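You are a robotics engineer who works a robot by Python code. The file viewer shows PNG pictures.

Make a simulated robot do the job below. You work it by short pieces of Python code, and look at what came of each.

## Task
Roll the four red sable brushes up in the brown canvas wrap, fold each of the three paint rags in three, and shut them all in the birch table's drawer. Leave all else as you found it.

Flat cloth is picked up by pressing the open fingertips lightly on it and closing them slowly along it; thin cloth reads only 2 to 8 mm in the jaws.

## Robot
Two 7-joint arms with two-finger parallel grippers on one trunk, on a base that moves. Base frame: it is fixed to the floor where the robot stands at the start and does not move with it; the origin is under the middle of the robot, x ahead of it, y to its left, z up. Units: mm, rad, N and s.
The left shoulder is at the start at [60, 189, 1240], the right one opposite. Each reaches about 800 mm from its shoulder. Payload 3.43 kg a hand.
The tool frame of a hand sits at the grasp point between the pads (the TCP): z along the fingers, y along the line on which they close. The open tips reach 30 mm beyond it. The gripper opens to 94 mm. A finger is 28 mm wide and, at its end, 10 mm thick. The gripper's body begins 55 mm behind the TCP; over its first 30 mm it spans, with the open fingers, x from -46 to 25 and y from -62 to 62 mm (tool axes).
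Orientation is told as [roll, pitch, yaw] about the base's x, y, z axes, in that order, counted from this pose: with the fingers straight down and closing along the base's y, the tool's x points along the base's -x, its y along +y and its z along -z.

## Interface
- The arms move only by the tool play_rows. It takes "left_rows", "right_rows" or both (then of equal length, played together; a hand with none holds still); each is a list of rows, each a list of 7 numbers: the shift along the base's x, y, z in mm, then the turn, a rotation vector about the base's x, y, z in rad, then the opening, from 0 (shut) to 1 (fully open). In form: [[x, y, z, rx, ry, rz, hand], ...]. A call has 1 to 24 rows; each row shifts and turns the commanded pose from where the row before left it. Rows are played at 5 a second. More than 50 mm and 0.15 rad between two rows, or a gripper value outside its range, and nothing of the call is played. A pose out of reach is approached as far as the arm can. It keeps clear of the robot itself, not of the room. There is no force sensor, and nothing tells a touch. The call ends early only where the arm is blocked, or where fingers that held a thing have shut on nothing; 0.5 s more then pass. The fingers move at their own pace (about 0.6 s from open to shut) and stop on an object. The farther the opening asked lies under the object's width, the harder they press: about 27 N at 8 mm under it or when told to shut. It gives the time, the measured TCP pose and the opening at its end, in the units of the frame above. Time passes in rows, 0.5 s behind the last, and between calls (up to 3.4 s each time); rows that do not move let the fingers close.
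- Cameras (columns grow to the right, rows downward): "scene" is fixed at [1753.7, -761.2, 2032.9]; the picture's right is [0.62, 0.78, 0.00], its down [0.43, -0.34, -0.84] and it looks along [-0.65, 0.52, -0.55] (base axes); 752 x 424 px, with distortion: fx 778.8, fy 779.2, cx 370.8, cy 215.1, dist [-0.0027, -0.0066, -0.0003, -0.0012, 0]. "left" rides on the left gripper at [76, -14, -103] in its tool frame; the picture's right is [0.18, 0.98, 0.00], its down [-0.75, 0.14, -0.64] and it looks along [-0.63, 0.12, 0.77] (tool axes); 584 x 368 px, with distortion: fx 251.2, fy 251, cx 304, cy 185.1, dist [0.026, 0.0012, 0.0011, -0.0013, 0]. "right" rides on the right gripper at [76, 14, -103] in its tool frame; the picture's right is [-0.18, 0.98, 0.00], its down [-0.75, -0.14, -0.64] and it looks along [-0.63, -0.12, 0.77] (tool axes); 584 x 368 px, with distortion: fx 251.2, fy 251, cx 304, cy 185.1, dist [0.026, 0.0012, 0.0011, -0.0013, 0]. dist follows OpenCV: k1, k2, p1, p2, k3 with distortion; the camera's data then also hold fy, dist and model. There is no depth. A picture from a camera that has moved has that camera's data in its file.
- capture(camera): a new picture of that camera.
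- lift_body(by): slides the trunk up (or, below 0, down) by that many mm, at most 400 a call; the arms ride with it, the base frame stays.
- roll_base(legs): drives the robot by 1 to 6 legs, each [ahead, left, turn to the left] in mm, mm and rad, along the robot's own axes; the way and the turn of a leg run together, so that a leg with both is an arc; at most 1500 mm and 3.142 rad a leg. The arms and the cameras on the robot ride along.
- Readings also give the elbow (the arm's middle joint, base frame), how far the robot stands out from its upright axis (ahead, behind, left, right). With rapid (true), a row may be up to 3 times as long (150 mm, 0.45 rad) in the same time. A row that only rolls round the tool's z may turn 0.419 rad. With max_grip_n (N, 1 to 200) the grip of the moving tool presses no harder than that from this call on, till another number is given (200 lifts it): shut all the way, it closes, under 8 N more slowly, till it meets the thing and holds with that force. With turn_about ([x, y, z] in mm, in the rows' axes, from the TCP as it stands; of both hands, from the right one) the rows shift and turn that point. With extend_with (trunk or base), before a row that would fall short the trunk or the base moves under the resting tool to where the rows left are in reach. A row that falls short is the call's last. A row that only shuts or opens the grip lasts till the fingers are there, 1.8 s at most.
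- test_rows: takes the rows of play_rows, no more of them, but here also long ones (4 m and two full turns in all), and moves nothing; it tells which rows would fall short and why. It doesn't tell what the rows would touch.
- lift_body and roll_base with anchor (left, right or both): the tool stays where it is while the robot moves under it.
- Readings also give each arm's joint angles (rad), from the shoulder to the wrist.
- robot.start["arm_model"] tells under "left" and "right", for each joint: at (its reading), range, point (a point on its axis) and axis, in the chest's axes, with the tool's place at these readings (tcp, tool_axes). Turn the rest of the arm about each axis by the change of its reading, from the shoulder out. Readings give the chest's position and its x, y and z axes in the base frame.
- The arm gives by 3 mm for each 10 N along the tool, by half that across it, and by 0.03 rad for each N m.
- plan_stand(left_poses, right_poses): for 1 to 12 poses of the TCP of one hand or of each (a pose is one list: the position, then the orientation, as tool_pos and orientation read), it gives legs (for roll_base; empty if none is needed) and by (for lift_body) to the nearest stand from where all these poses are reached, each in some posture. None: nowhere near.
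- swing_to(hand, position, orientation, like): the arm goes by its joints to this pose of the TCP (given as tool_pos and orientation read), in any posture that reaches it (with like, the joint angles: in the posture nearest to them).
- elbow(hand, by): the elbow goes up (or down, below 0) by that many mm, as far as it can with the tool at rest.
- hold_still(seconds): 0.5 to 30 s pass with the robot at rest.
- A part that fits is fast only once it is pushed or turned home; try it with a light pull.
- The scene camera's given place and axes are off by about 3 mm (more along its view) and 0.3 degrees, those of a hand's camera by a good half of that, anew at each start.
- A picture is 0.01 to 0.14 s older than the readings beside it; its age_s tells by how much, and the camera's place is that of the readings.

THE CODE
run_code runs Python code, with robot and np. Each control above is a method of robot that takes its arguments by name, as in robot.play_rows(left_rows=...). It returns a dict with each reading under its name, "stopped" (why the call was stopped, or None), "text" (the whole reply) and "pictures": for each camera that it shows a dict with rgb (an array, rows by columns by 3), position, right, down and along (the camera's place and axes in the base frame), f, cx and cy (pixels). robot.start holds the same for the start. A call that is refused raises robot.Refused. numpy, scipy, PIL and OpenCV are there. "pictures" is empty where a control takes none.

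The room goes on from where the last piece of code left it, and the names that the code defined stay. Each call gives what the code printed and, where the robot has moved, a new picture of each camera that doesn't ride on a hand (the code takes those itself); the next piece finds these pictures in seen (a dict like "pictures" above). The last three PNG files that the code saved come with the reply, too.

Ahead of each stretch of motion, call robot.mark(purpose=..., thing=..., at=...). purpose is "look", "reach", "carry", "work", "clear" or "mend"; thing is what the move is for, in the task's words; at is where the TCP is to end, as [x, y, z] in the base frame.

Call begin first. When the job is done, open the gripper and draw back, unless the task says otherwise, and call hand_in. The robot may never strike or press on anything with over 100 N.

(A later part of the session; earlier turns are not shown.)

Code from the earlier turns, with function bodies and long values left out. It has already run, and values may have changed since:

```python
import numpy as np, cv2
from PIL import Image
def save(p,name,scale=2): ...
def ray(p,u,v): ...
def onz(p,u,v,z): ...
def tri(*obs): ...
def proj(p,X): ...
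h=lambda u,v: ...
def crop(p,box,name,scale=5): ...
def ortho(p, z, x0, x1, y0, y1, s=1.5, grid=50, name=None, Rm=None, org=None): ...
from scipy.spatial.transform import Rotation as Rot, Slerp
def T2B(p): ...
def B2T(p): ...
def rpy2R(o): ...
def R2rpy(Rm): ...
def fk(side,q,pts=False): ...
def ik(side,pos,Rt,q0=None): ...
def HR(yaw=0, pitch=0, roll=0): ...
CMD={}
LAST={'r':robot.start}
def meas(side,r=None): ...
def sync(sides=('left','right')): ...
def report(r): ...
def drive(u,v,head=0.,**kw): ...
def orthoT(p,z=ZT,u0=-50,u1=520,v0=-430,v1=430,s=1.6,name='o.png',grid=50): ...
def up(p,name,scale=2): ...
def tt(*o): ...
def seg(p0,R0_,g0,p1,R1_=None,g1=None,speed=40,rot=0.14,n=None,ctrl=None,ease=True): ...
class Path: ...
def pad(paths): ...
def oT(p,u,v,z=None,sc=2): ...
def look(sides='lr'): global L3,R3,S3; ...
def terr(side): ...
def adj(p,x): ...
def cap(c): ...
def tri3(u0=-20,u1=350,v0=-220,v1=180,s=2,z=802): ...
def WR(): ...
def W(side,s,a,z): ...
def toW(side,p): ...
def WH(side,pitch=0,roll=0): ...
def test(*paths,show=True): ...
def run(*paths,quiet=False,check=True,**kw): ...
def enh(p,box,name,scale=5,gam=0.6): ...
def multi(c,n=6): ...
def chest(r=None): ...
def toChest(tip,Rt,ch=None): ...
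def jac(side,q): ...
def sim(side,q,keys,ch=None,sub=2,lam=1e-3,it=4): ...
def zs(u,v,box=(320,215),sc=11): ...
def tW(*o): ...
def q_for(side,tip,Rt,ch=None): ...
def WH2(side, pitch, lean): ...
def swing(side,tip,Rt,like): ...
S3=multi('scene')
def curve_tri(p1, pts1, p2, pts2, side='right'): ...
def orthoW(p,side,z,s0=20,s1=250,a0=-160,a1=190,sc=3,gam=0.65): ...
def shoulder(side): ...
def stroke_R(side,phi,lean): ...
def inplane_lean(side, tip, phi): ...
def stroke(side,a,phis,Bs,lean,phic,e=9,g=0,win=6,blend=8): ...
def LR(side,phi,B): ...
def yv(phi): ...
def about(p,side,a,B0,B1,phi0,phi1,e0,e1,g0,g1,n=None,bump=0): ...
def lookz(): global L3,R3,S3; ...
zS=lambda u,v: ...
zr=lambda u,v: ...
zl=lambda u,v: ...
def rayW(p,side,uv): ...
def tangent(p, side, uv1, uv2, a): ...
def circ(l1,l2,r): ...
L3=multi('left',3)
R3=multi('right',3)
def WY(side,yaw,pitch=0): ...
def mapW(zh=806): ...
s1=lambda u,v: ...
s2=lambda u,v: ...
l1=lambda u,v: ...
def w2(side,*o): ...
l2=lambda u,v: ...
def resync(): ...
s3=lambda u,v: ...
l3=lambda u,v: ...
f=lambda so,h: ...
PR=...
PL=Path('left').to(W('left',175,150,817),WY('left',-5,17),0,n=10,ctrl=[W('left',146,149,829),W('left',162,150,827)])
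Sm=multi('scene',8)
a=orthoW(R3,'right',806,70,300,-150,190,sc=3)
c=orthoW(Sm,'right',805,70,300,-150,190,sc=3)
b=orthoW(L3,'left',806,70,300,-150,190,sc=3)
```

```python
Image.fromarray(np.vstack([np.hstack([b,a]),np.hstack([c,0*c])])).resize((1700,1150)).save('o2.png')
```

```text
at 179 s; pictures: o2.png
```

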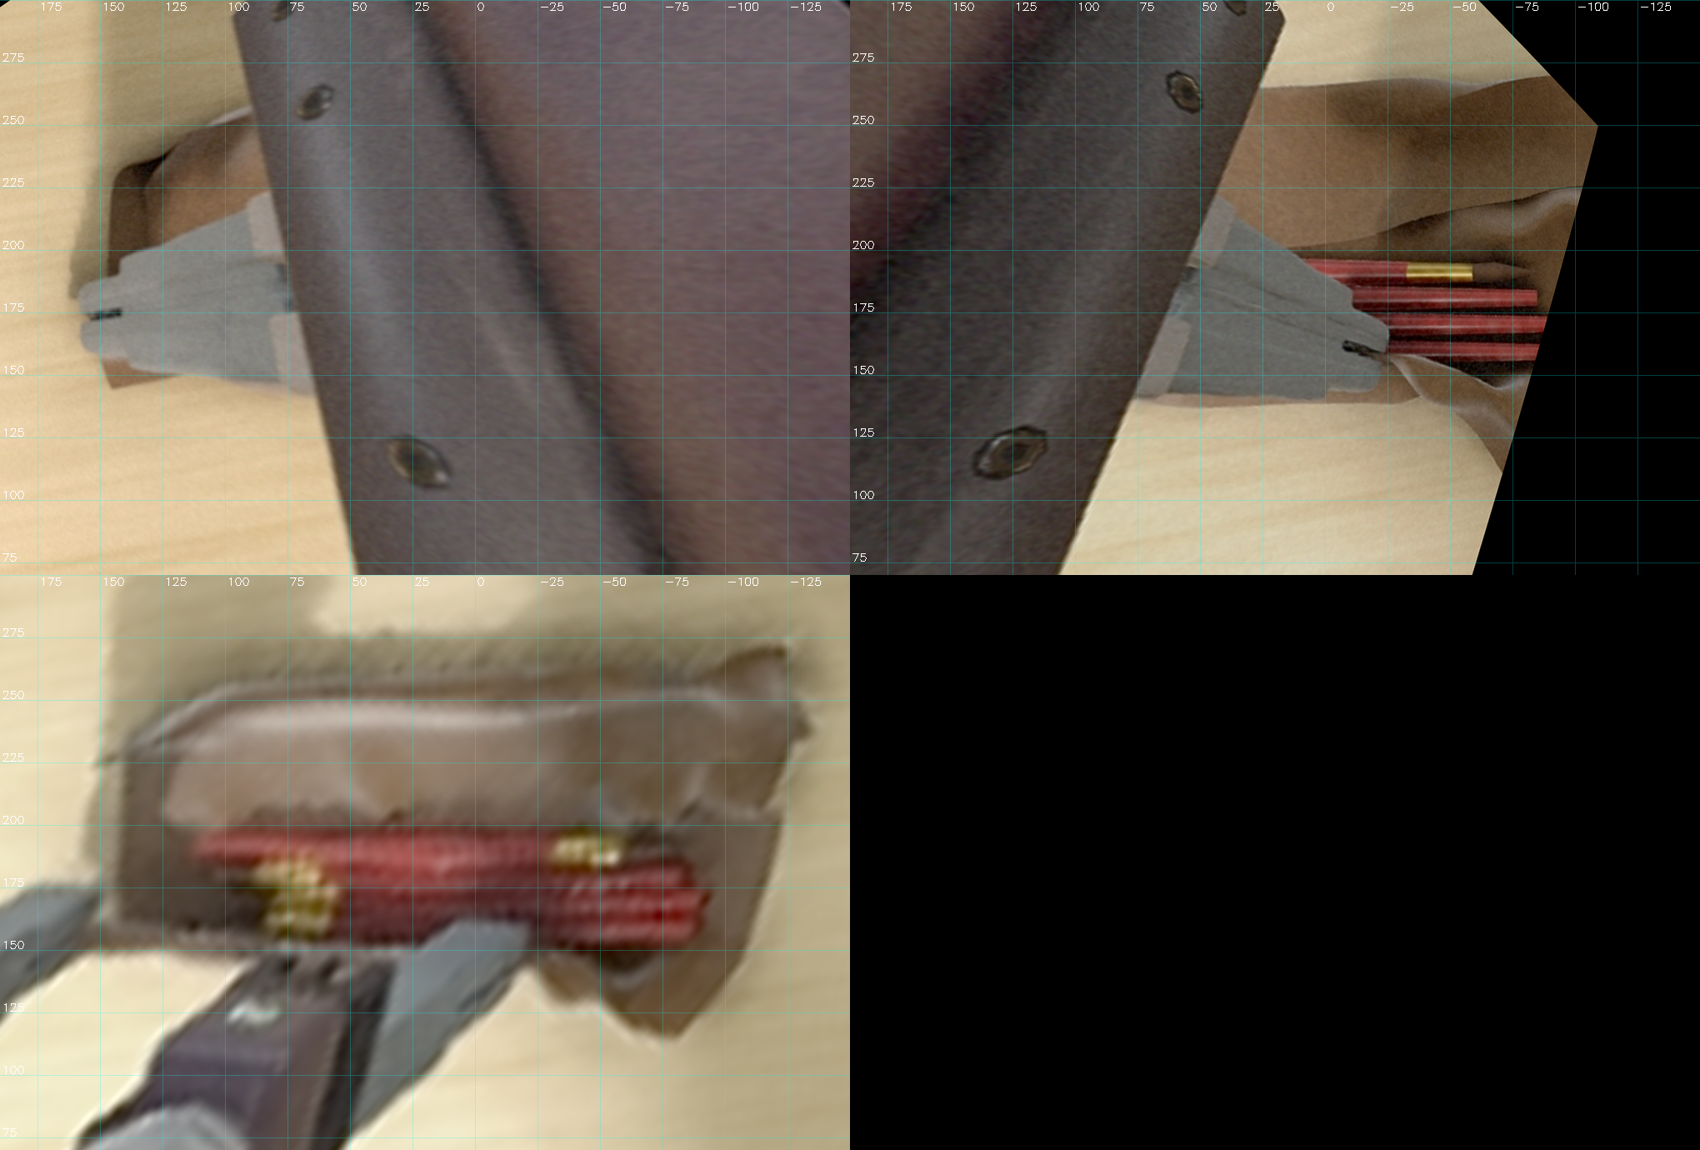

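```python
robot.mark(purpose='work',thing='brown canvas wrap (first turn over the brushes)',at=T2B(W('right',190,-17,848)).tolist())
PR=Path('right').to(W('right',153,-18,844),WY('right',-2,8),0,n=5)
PL=Path('left').to(W('left',160,150,844),WY('left',-2,8),0,n=5)
run(PL,PR,max_grip_n=18)
lookz()
```

```text
left tip [188.51 119.98 847.59] err [-1.11  0.04  0.59] 0.3deg gap 1.9 q [0.01, 1.07, 0.35, 1.31, -0.06, 0.54, -1.74]
right tip [147.74 -43.41 843.89] err [ 0.19  0.88 -0.11] 0.3deg gap 1.9 q [-0.5, 1.29, -0.04, 1.47, 0.17, 0.53, -1.02]
t 180.6 stopped None chest z 1250.4
at 181 s; pictures: scene, s.png, r.png, l.png
```

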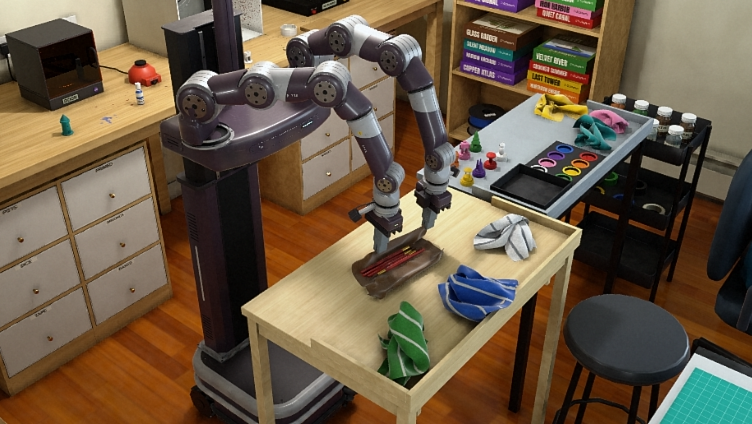

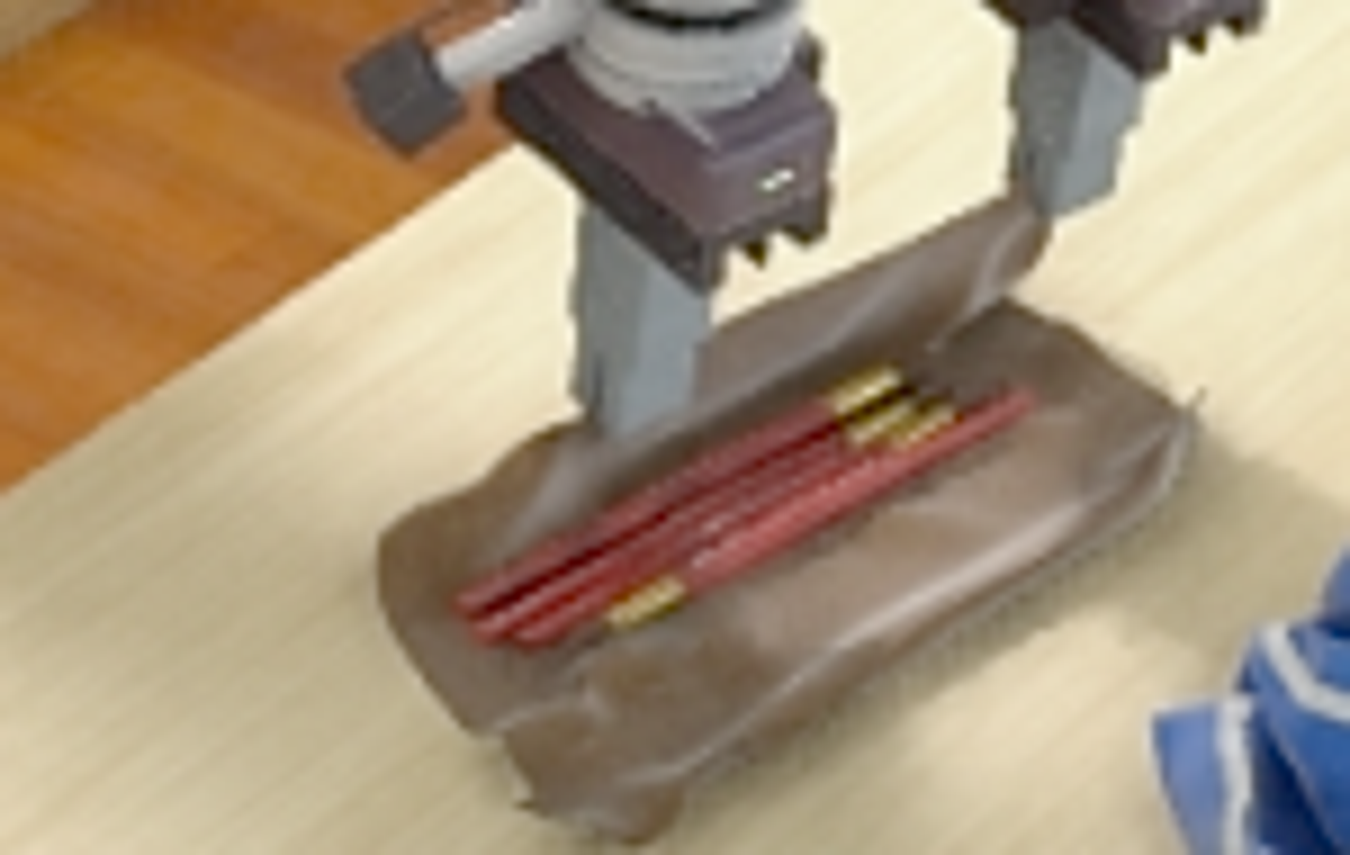

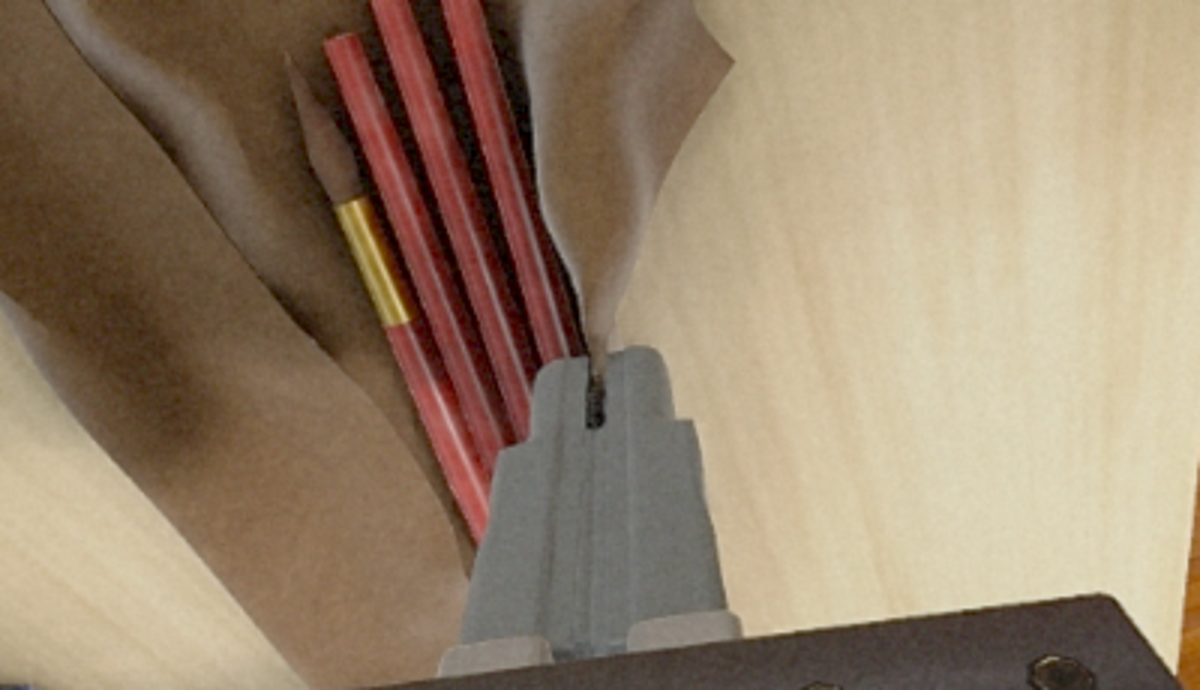

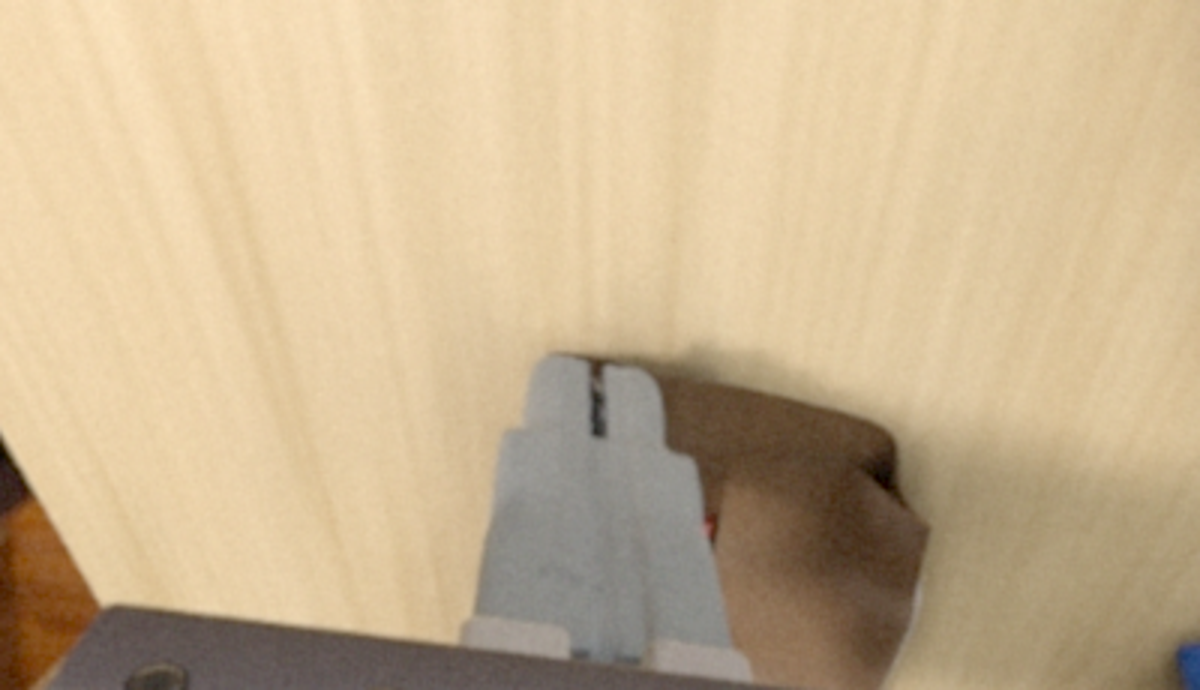

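```python
PR=Path('right').to(W('right',184,-18,820),WY('right',-2,15),0,n=8,ctrl=[W('right',168,-18,843),W('right',181,-18,834)])
PL=Path('left').to(W('left',190,151,816),WY('left',-2,15),0,n=8,ctrl=[W('left',175,151,843),W('left',187,151,832)])
run(PL,PR,max_grip_n=18)
lookz()
```

```text
left tip [219.4  115.31 819.71] err [ 0.07 -0.4   0.71] 0.1deg gap 1.9 q [-0.01, 1.36, 0.19, 0.98, -0.07, 0.86, -1.72]
right tip [178.98 -48.35 820.46] err [0.9  1.33 0.46] 0.3deg gap 1.9 q [-0.43, 1.52, -0.12, 1.13, 0.21, 0.83, -1.1]
t 182.7 stopped None chest z 1250.4
at 183 s; pictures: scene, s.png, r.png, l.png
```

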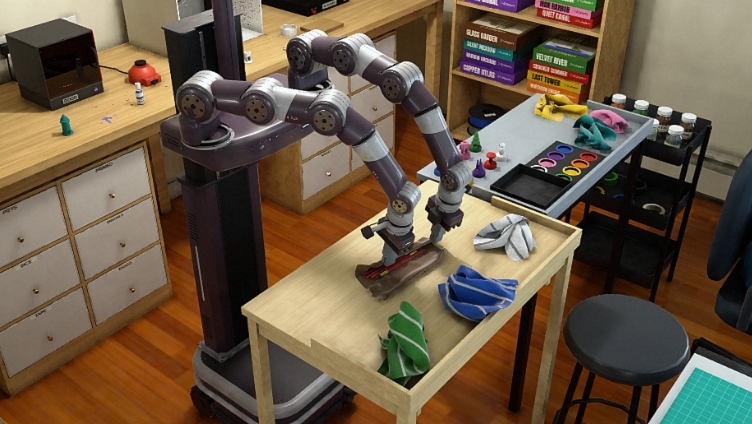

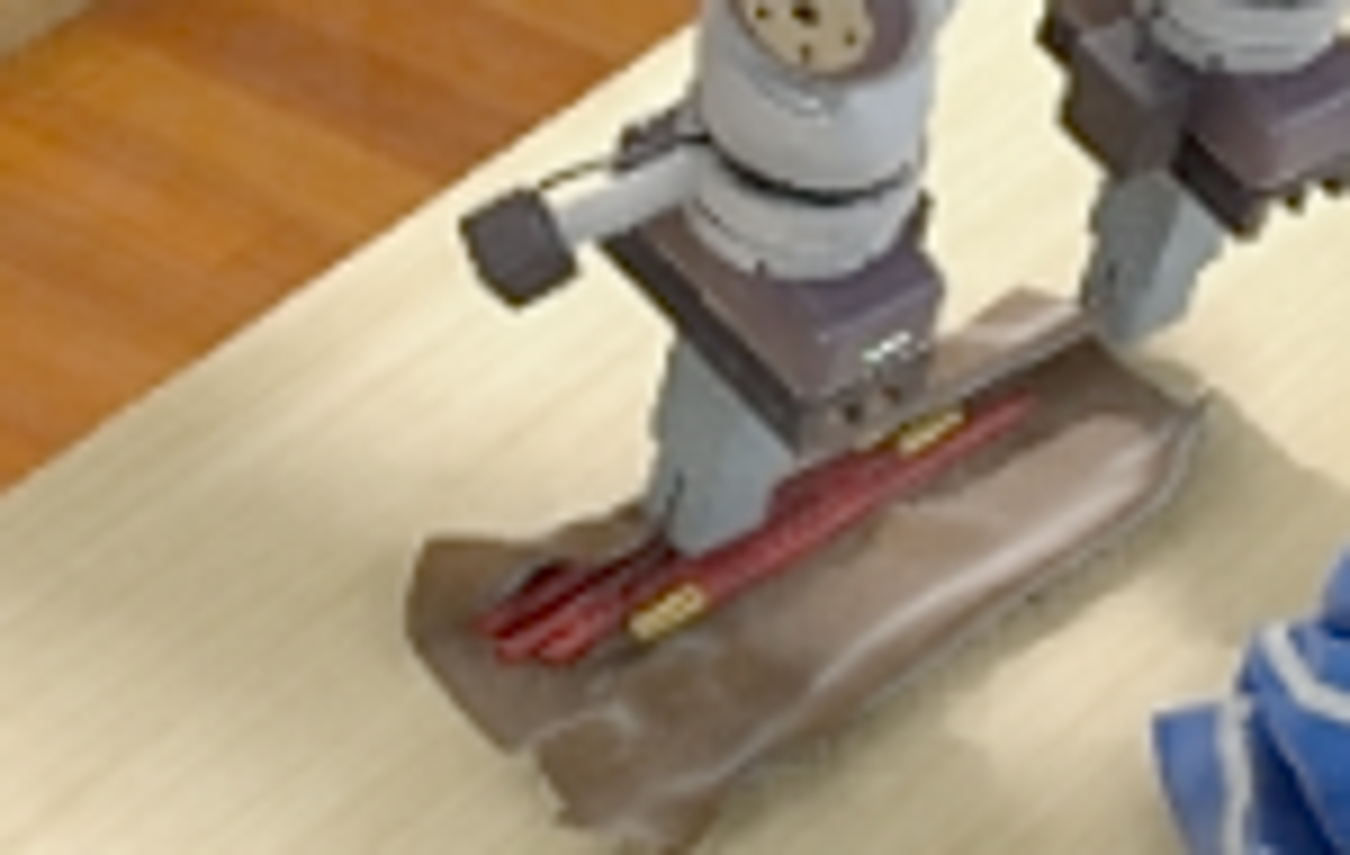

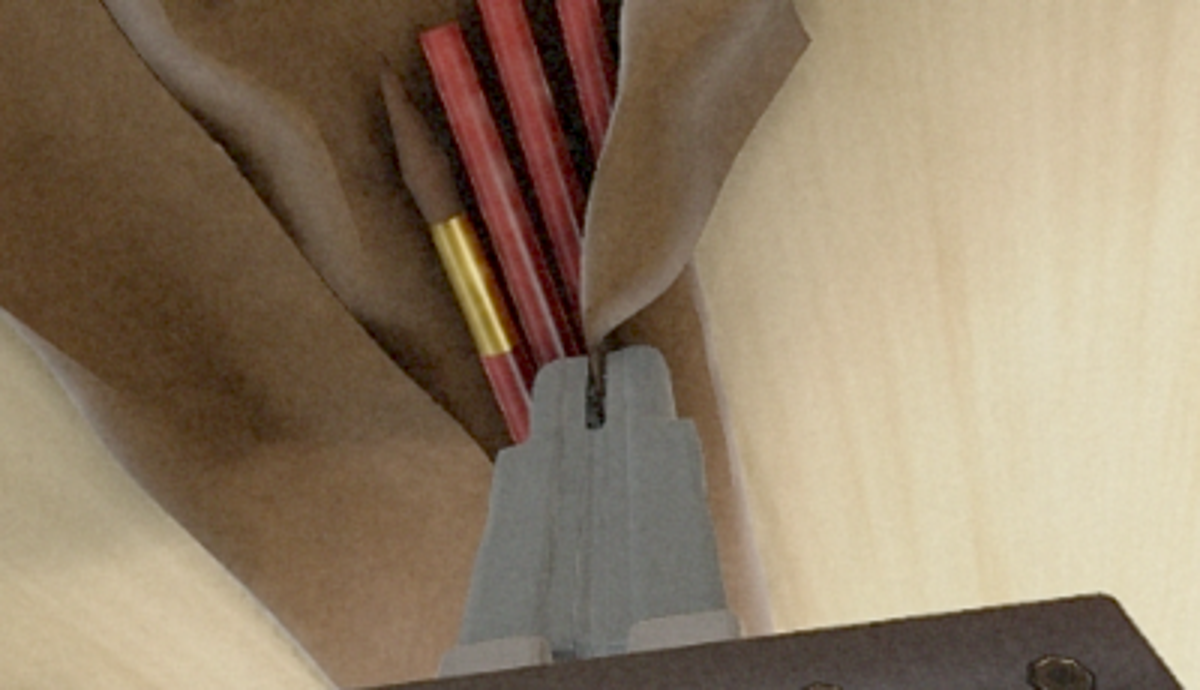

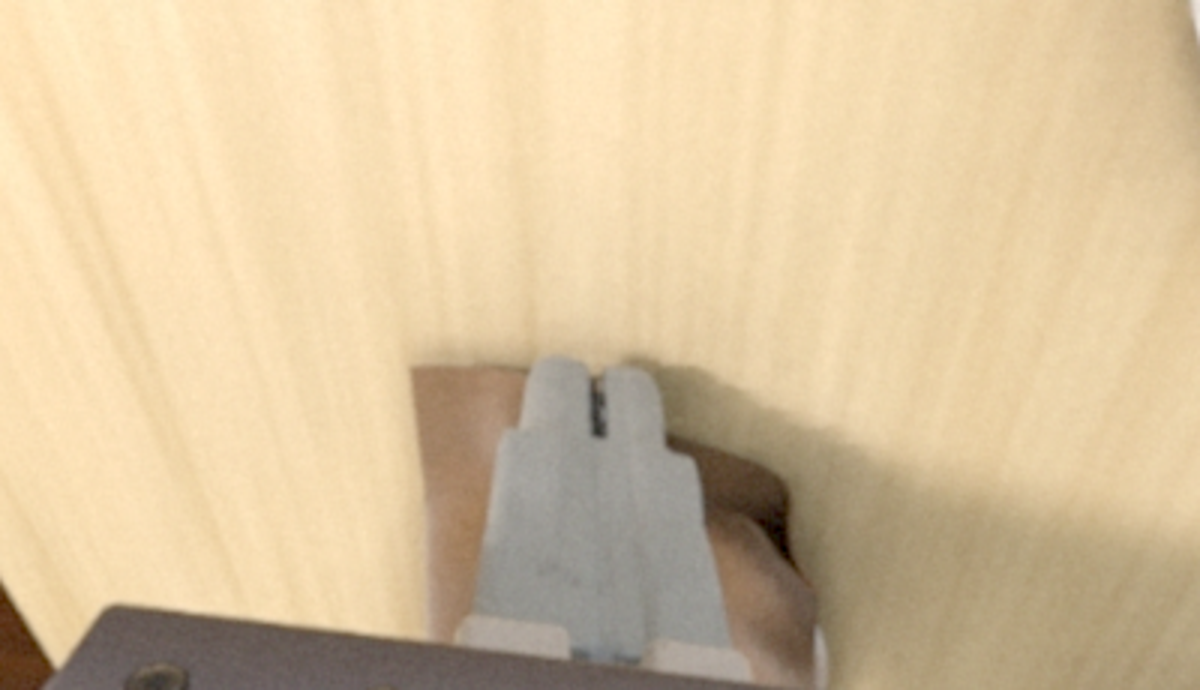

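```python
robot.mark(purpose='reach',thing='brown canvas wrap (right corner of the flap)',at=T2B(W('right',140,-72,885)).tolist())
PR=Path('right').to(W('right',192,-18,820),None,16,n=2).to(W('right',212,-19,819.5),WY('right',-2,6),16,n=3).to(W('right',142,-72,856),WY('right',0,0),40,n=6,ctrl=[W('right',215,-25,860),W('right',170,-65,862)])
run(PR,max_grip_n=18)
lookz()
```

```text
left tip [218.96 115.66 819.71] err [-0.37 -0.05  0.71] 0.2deg gap 1.9 q [-0.01, 1.36, 0.19, 0.98, -0.07, 0.86, -1.72]
right tip [127.41 -94.78 856.2 ] err [0.07 0.79 0.2 ] 0.1deg gap 40.3 q [-0.47, 1.09, 0.1, 1.76, 0.0, 0.19, -0.93]
t 186.2 stopped None chest z 1250.4
at 186 s; pictures: scene, s.png, r.png, l.png
```

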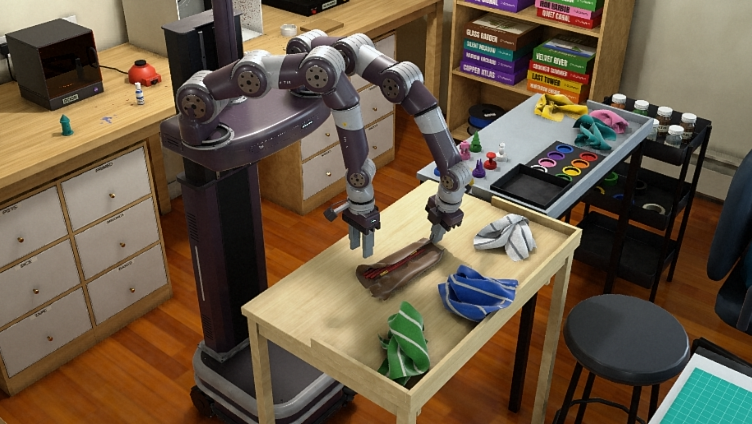

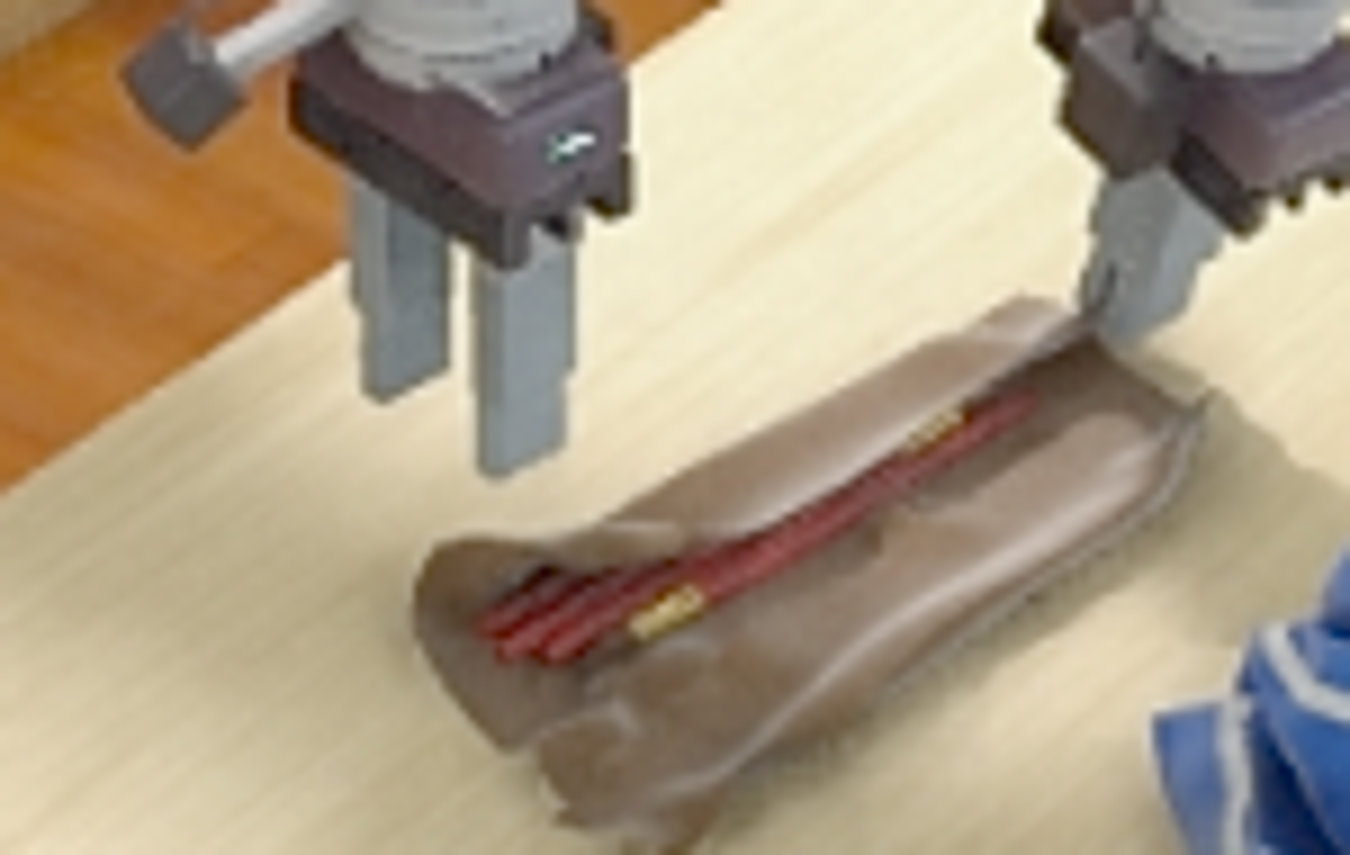

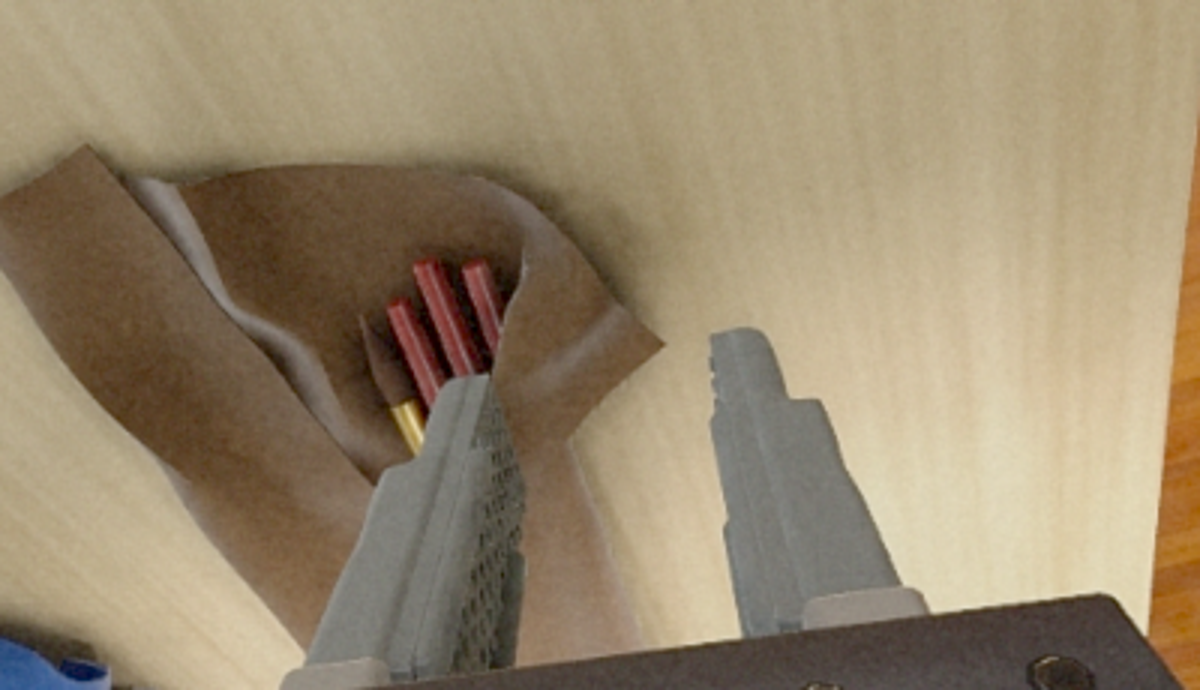

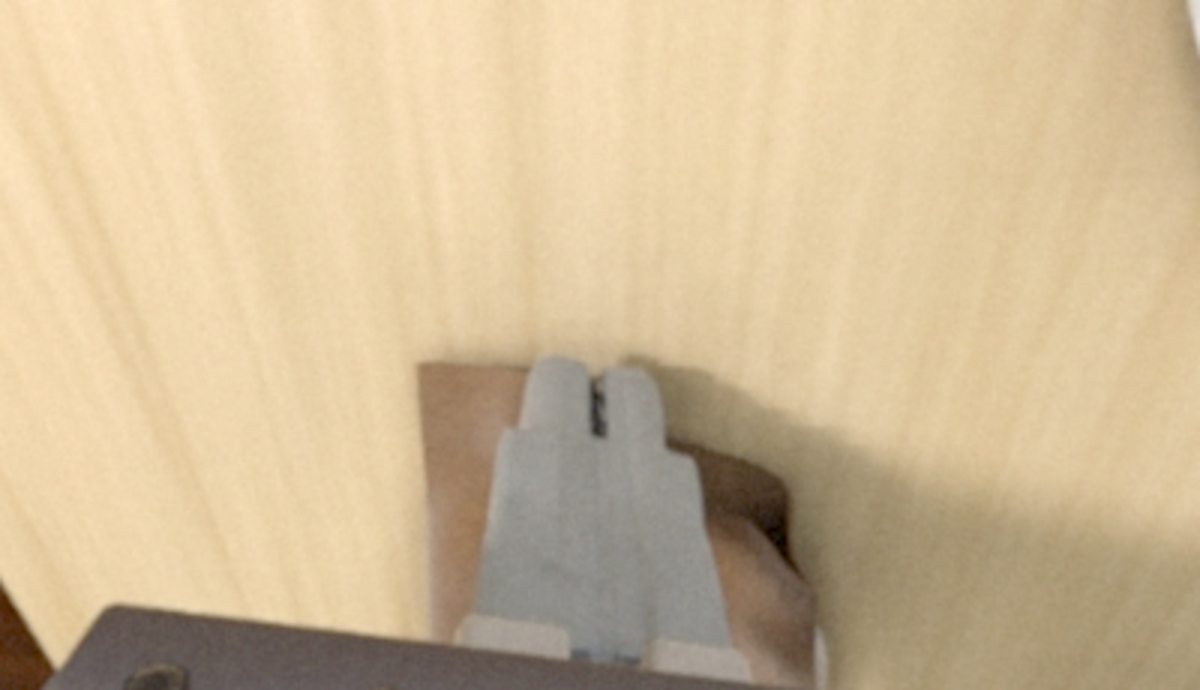

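```python
Sm=multi('scene',8); enh(Sm,(350,252,400,302),'s.png',20); Rm_=multi('right',4); enh(Rm_,(200,40,360,190),'r.png',7)
s4=lambda u,v: zs(u,v,(350,252),20); r4=lambda u,v: zs(u,v,(200,40),7)
for z in [802,808,814,820,826,832]:
    p=onz(Rm_,*zr(665,345),z); uv=proj(Sm,p); print(z,toW('right',B2T(p)),((np.array(uv).ravel()[:2]+0.5-[350,252])*20).round())
```

```text
802 [129.57 -59.62 802.  ] [237. 248.]
808 [129.5  -62.37 808.  ] [220. 219.]
814 [129.43 -65.13 814.  ] [204. 191.]
820 [129.36 -67.88 820.  ] [187. 162.]
826 [129.29 -70.63 826.  ] [170. 133.]
832 [129.22 -73.39 832.  ] [153. 104.]
at 186 s; pictures: s.png, r.png
```

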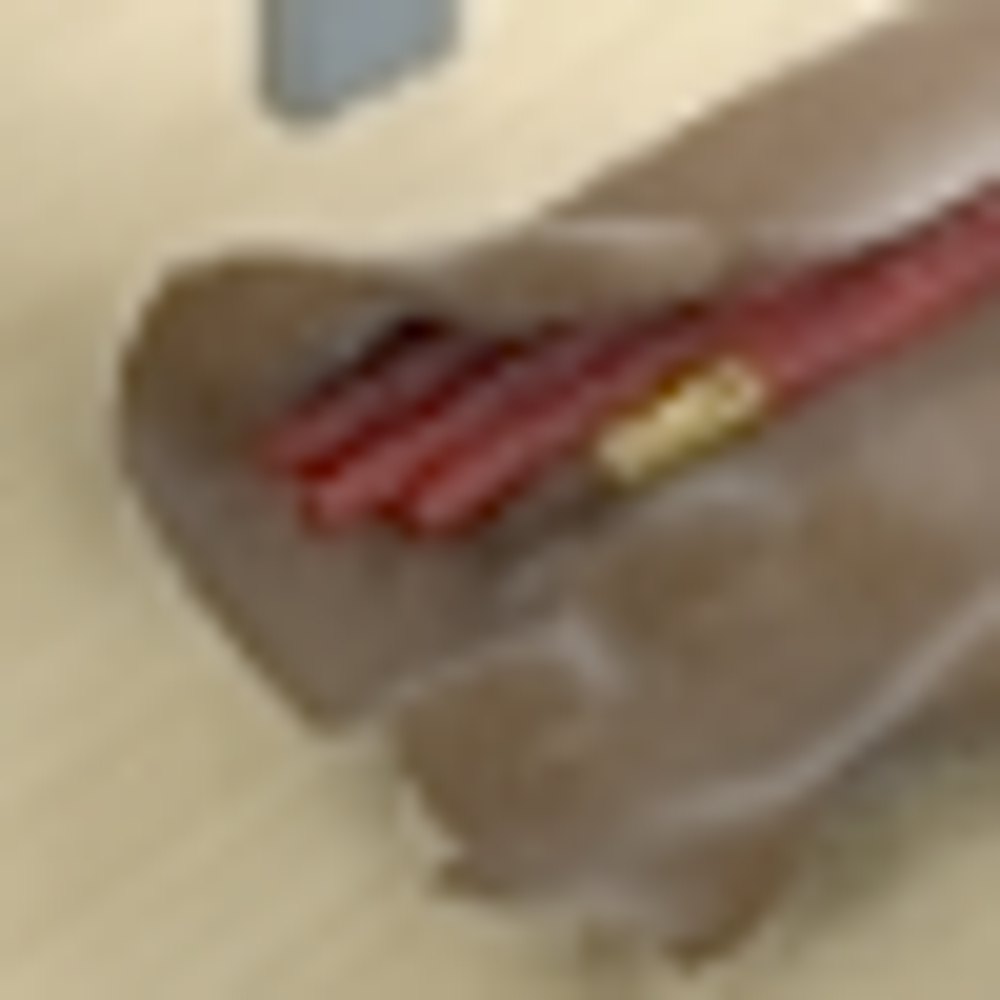

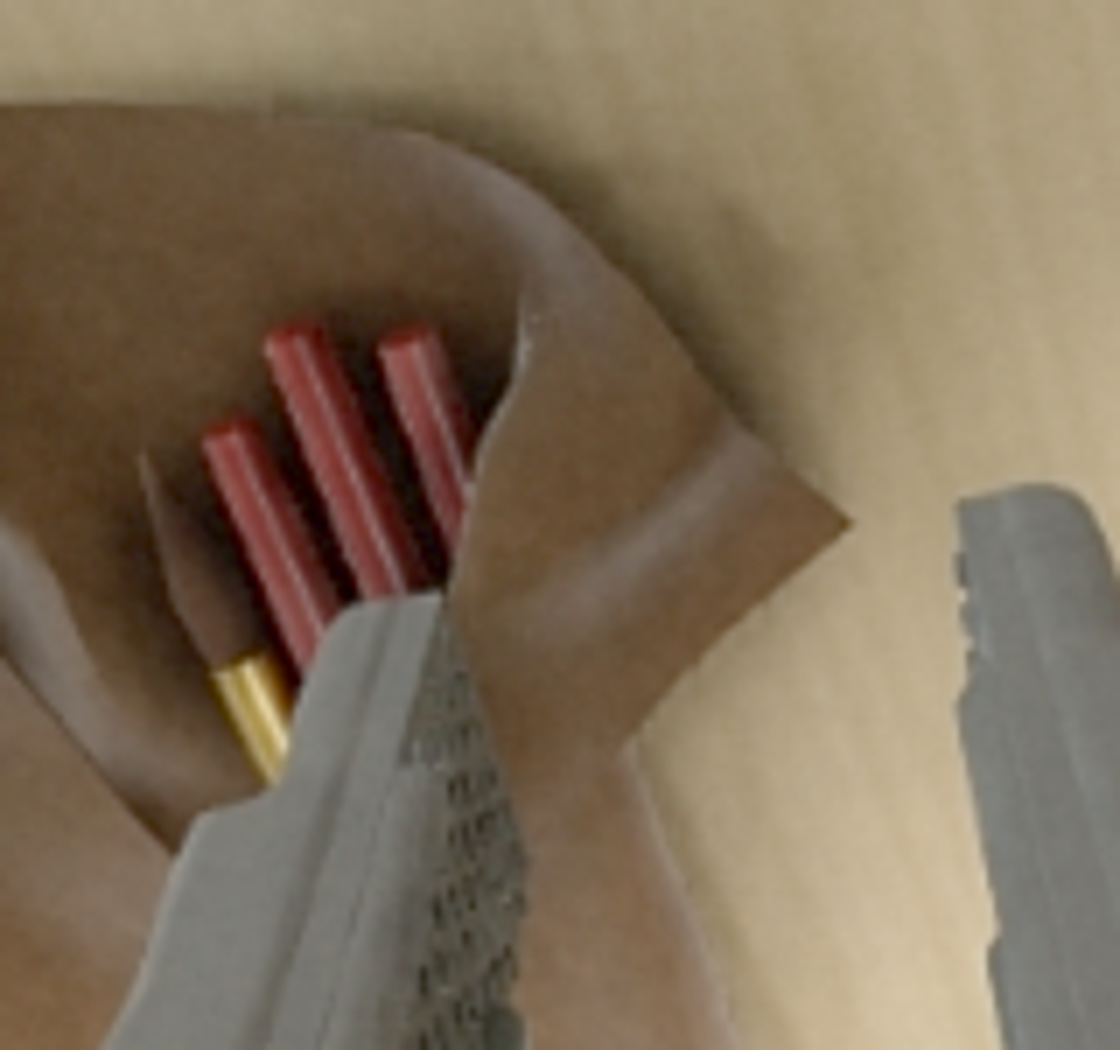

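```python
for nme,px,z in [('b1',(478,262),807),('b2',(428,262),807),('b3',(402,300),807),('b4',(360,315),807),('b4f',(405,410),807),('crease1',(572,442),806),('crease2',(635,650),806),('edge',(610,392),804),('side1',(620,303),806),('side2',(570,240),810),('side3',(520,195),808),('side4',(470,175),803),('ridge0',(523,255),818),('ridge1',(495,365),822)]:
    print(nme,toW('right',B2T(onz(Rm_,*zr(*px),z))))
```

```text
b1 [170.19 -90.62 807.  ]
b2 [181.81 -92.75 807.  ]
b3 [191.18 -85.21 807.  ]
b4 [202.75 -83.49 807.  ]
b4f [201.41 -56.38 807.  ]
crease1 [159.36 -37.69 806.  ]
crease2 [156.15  49.98 806.  ]
edge [146.12 -49.95 804.  ]
side1 [138.92 -74.37 806.  ]
side2 [147.3  -92.43 810.  ]
side3 [ 156.33 -103.27  808.  ]
side4 [ 167.09 -108.16  803.  ]
ridge0 [157.35 -93.59 818.  ]
ridge1 [169.93 -71.26 822.  ]
at 186 s; pictures: none, as the robot has not moved
```

```python
RR=WY('right',-10); dR=WR()@Rot.from_euler('z',-10,degrees=True).as_matrix()@np.array([1.,0,0])
pf=W('right',148,-65,802.2)
robot.mark(purpose='reach',thing='brown canvas wrap (right corner of the flap)',at=T2B(pf+[0,0,30]).tolist())
PR=Path('right').to(pf-16*dR+[0,0,22],RR,32,n=3).to(pf-16*dR,n=4).wait(1)
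run(PR,max_grip_n=18)
lookz(); enh(R3,(220,50,380,200),'r.png',7); enh(S3,(350,252,400,302),'s.png',20)
```

```text
left tip [218.89 115.78 819.71] err [-0.45  0.06  0.71] 0.2deg gap 1.9 q [-0.01, 1.36, 0.19, 0.98, -0.07, 0.86, -1.72]
right tip [119.95 -83.88 802.8 ] err [0.52 0.36 0.6 ] 0.3deg gap 32.2 q [-0.5, 1.24, 0.12, 1.63, -0.01, 0.15, -0.72]
t 187.9 stopped None chest z 1250.4
at 188 s; pictures: scene, l.png, r.png, s.png
```

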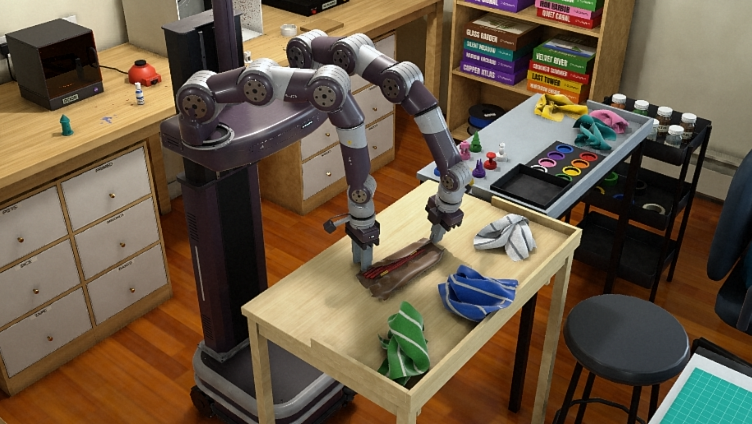

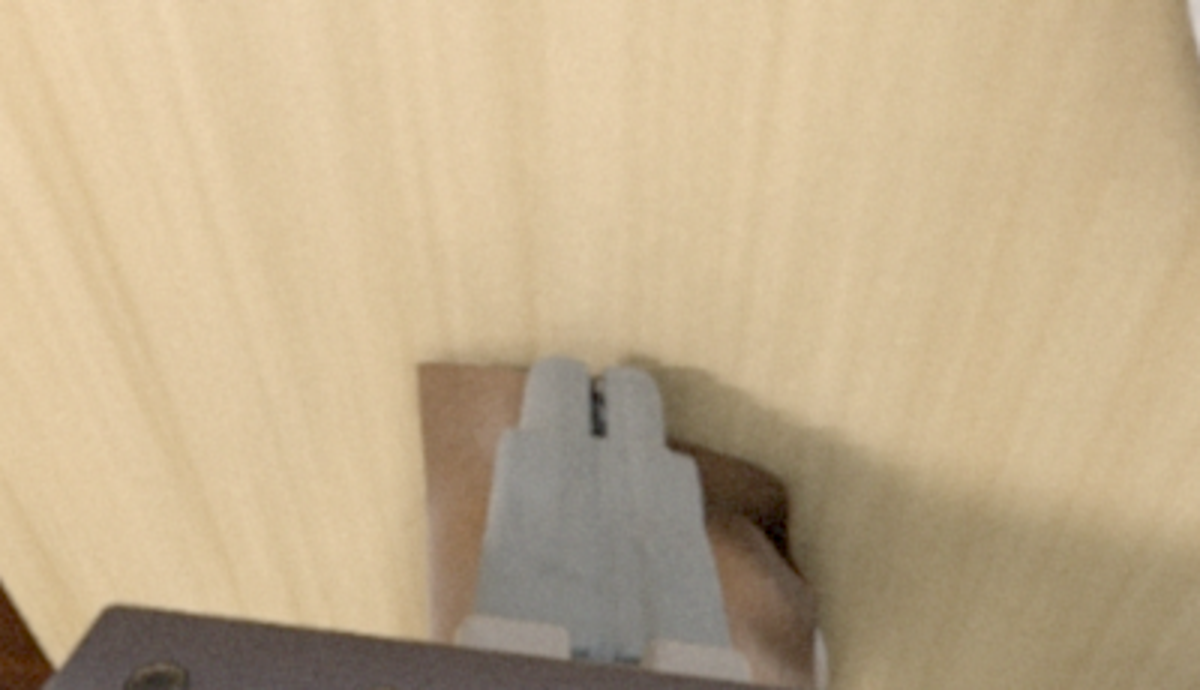

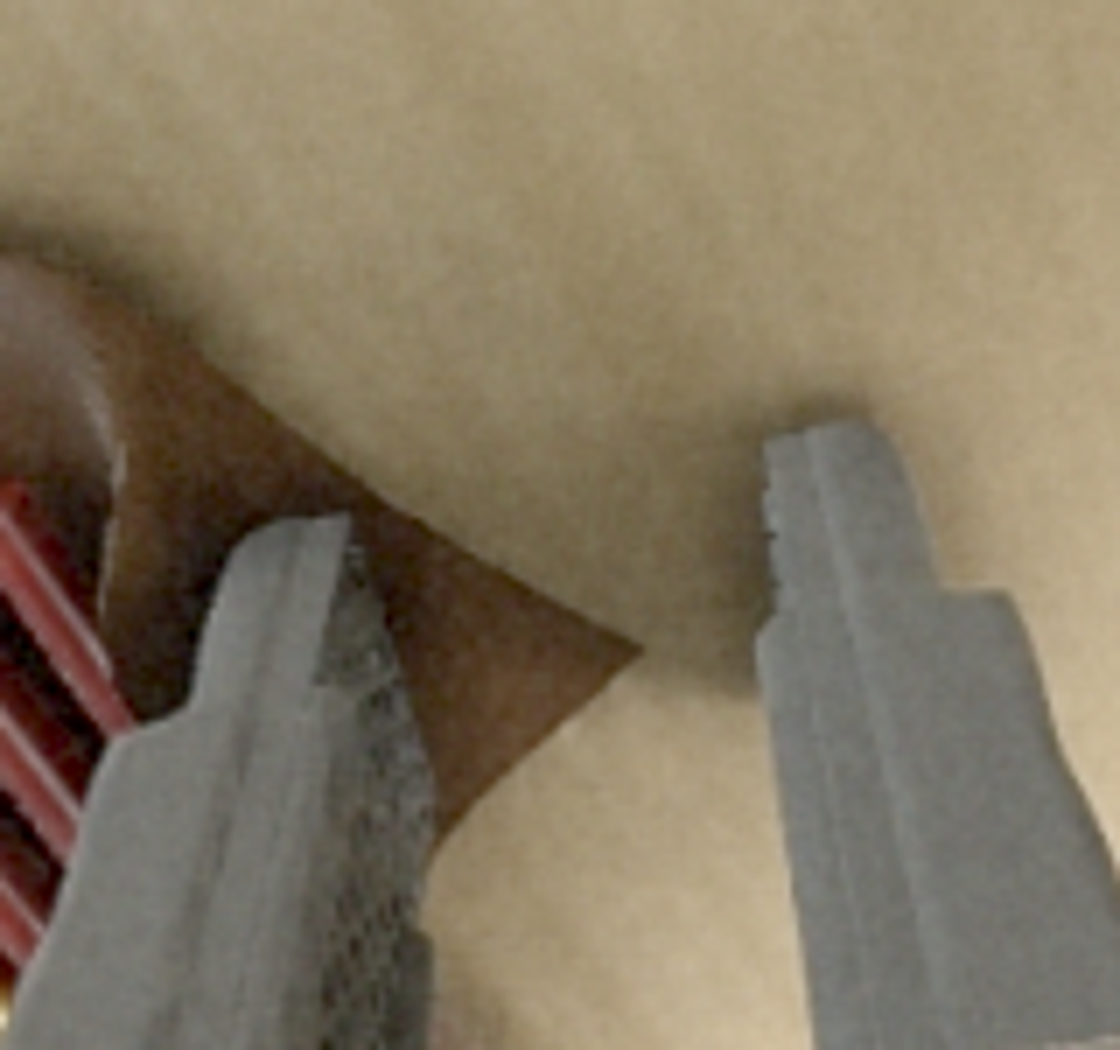

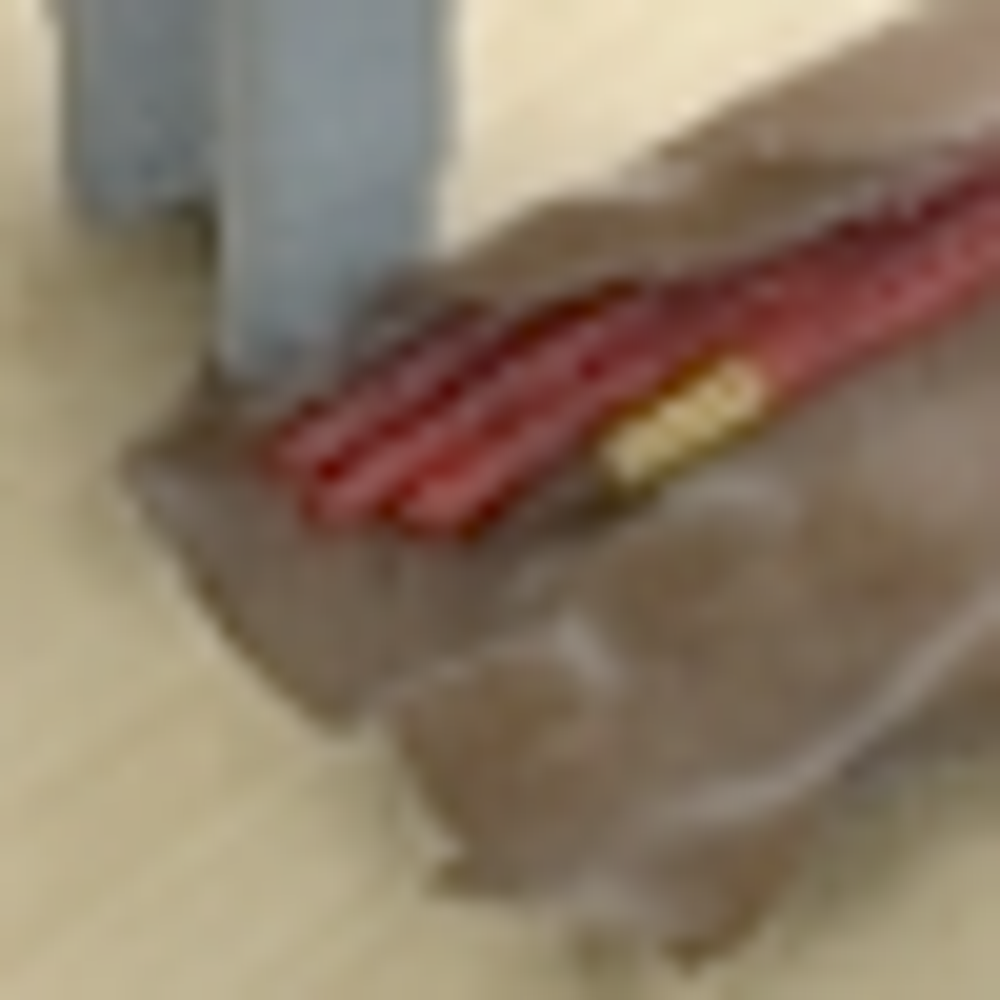

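```python
RR2=WY('right',-10,-1.5)
PR=Path('right').to(pf-16*dR+[0,0,-2.4],RR2,32,n=2).wait(1)
run(PR,max_grip_n=18)
R4=cap('right'); enh(R4,(220,50,380,200),'l.png',7)
PR=Path('right').to(pf-1*dR+[0,0,-2.2],RR2,0,n=8,ease=False).wait(1)
run(PR,max_grip_n=18)
R3=cap('right'); S3=cap('scene'); enh(R3,(220,50,380,200),'r.png',7); enh(S3,(350,252,400,302),'s.png',20)
```

```text
left tip [218.89 115.78 819.61] err [-0.45  0.06  0.61] 0.2deg gap 1.9 q [-0.01, 1.36, 0.19, 0.98, -0.07, 0.86, -1.72]
right tip [120.53 -83.27 801.61] err [1.1  0.97 1.81] 0.0deg gap 32.2 q [-0.51, 1.23, 0.14, 1.63, -0.18, 0.12, -0.53]
t 188.9 stopped None chest z 1250.4
left tip [218.57 115.74 819.81] err [-0.76  0.03  0.81] 0.2deg gap 1.9 q [-0.01, 1.37, 0.19, 0.98, -0.07, 0.86, -1.72]
right tip [133.5  -87.73 802.01] err [-0.02  1.64  2.01] 0.2deg gap 1.2 q [-0.49, 1.25, 0.11, 1.6, -0.13, 0.16, -0.61]
t 191.0 stopped None chest z 1250.3
at 191 s; pictures: scene, l.png, r.png, s.png
```

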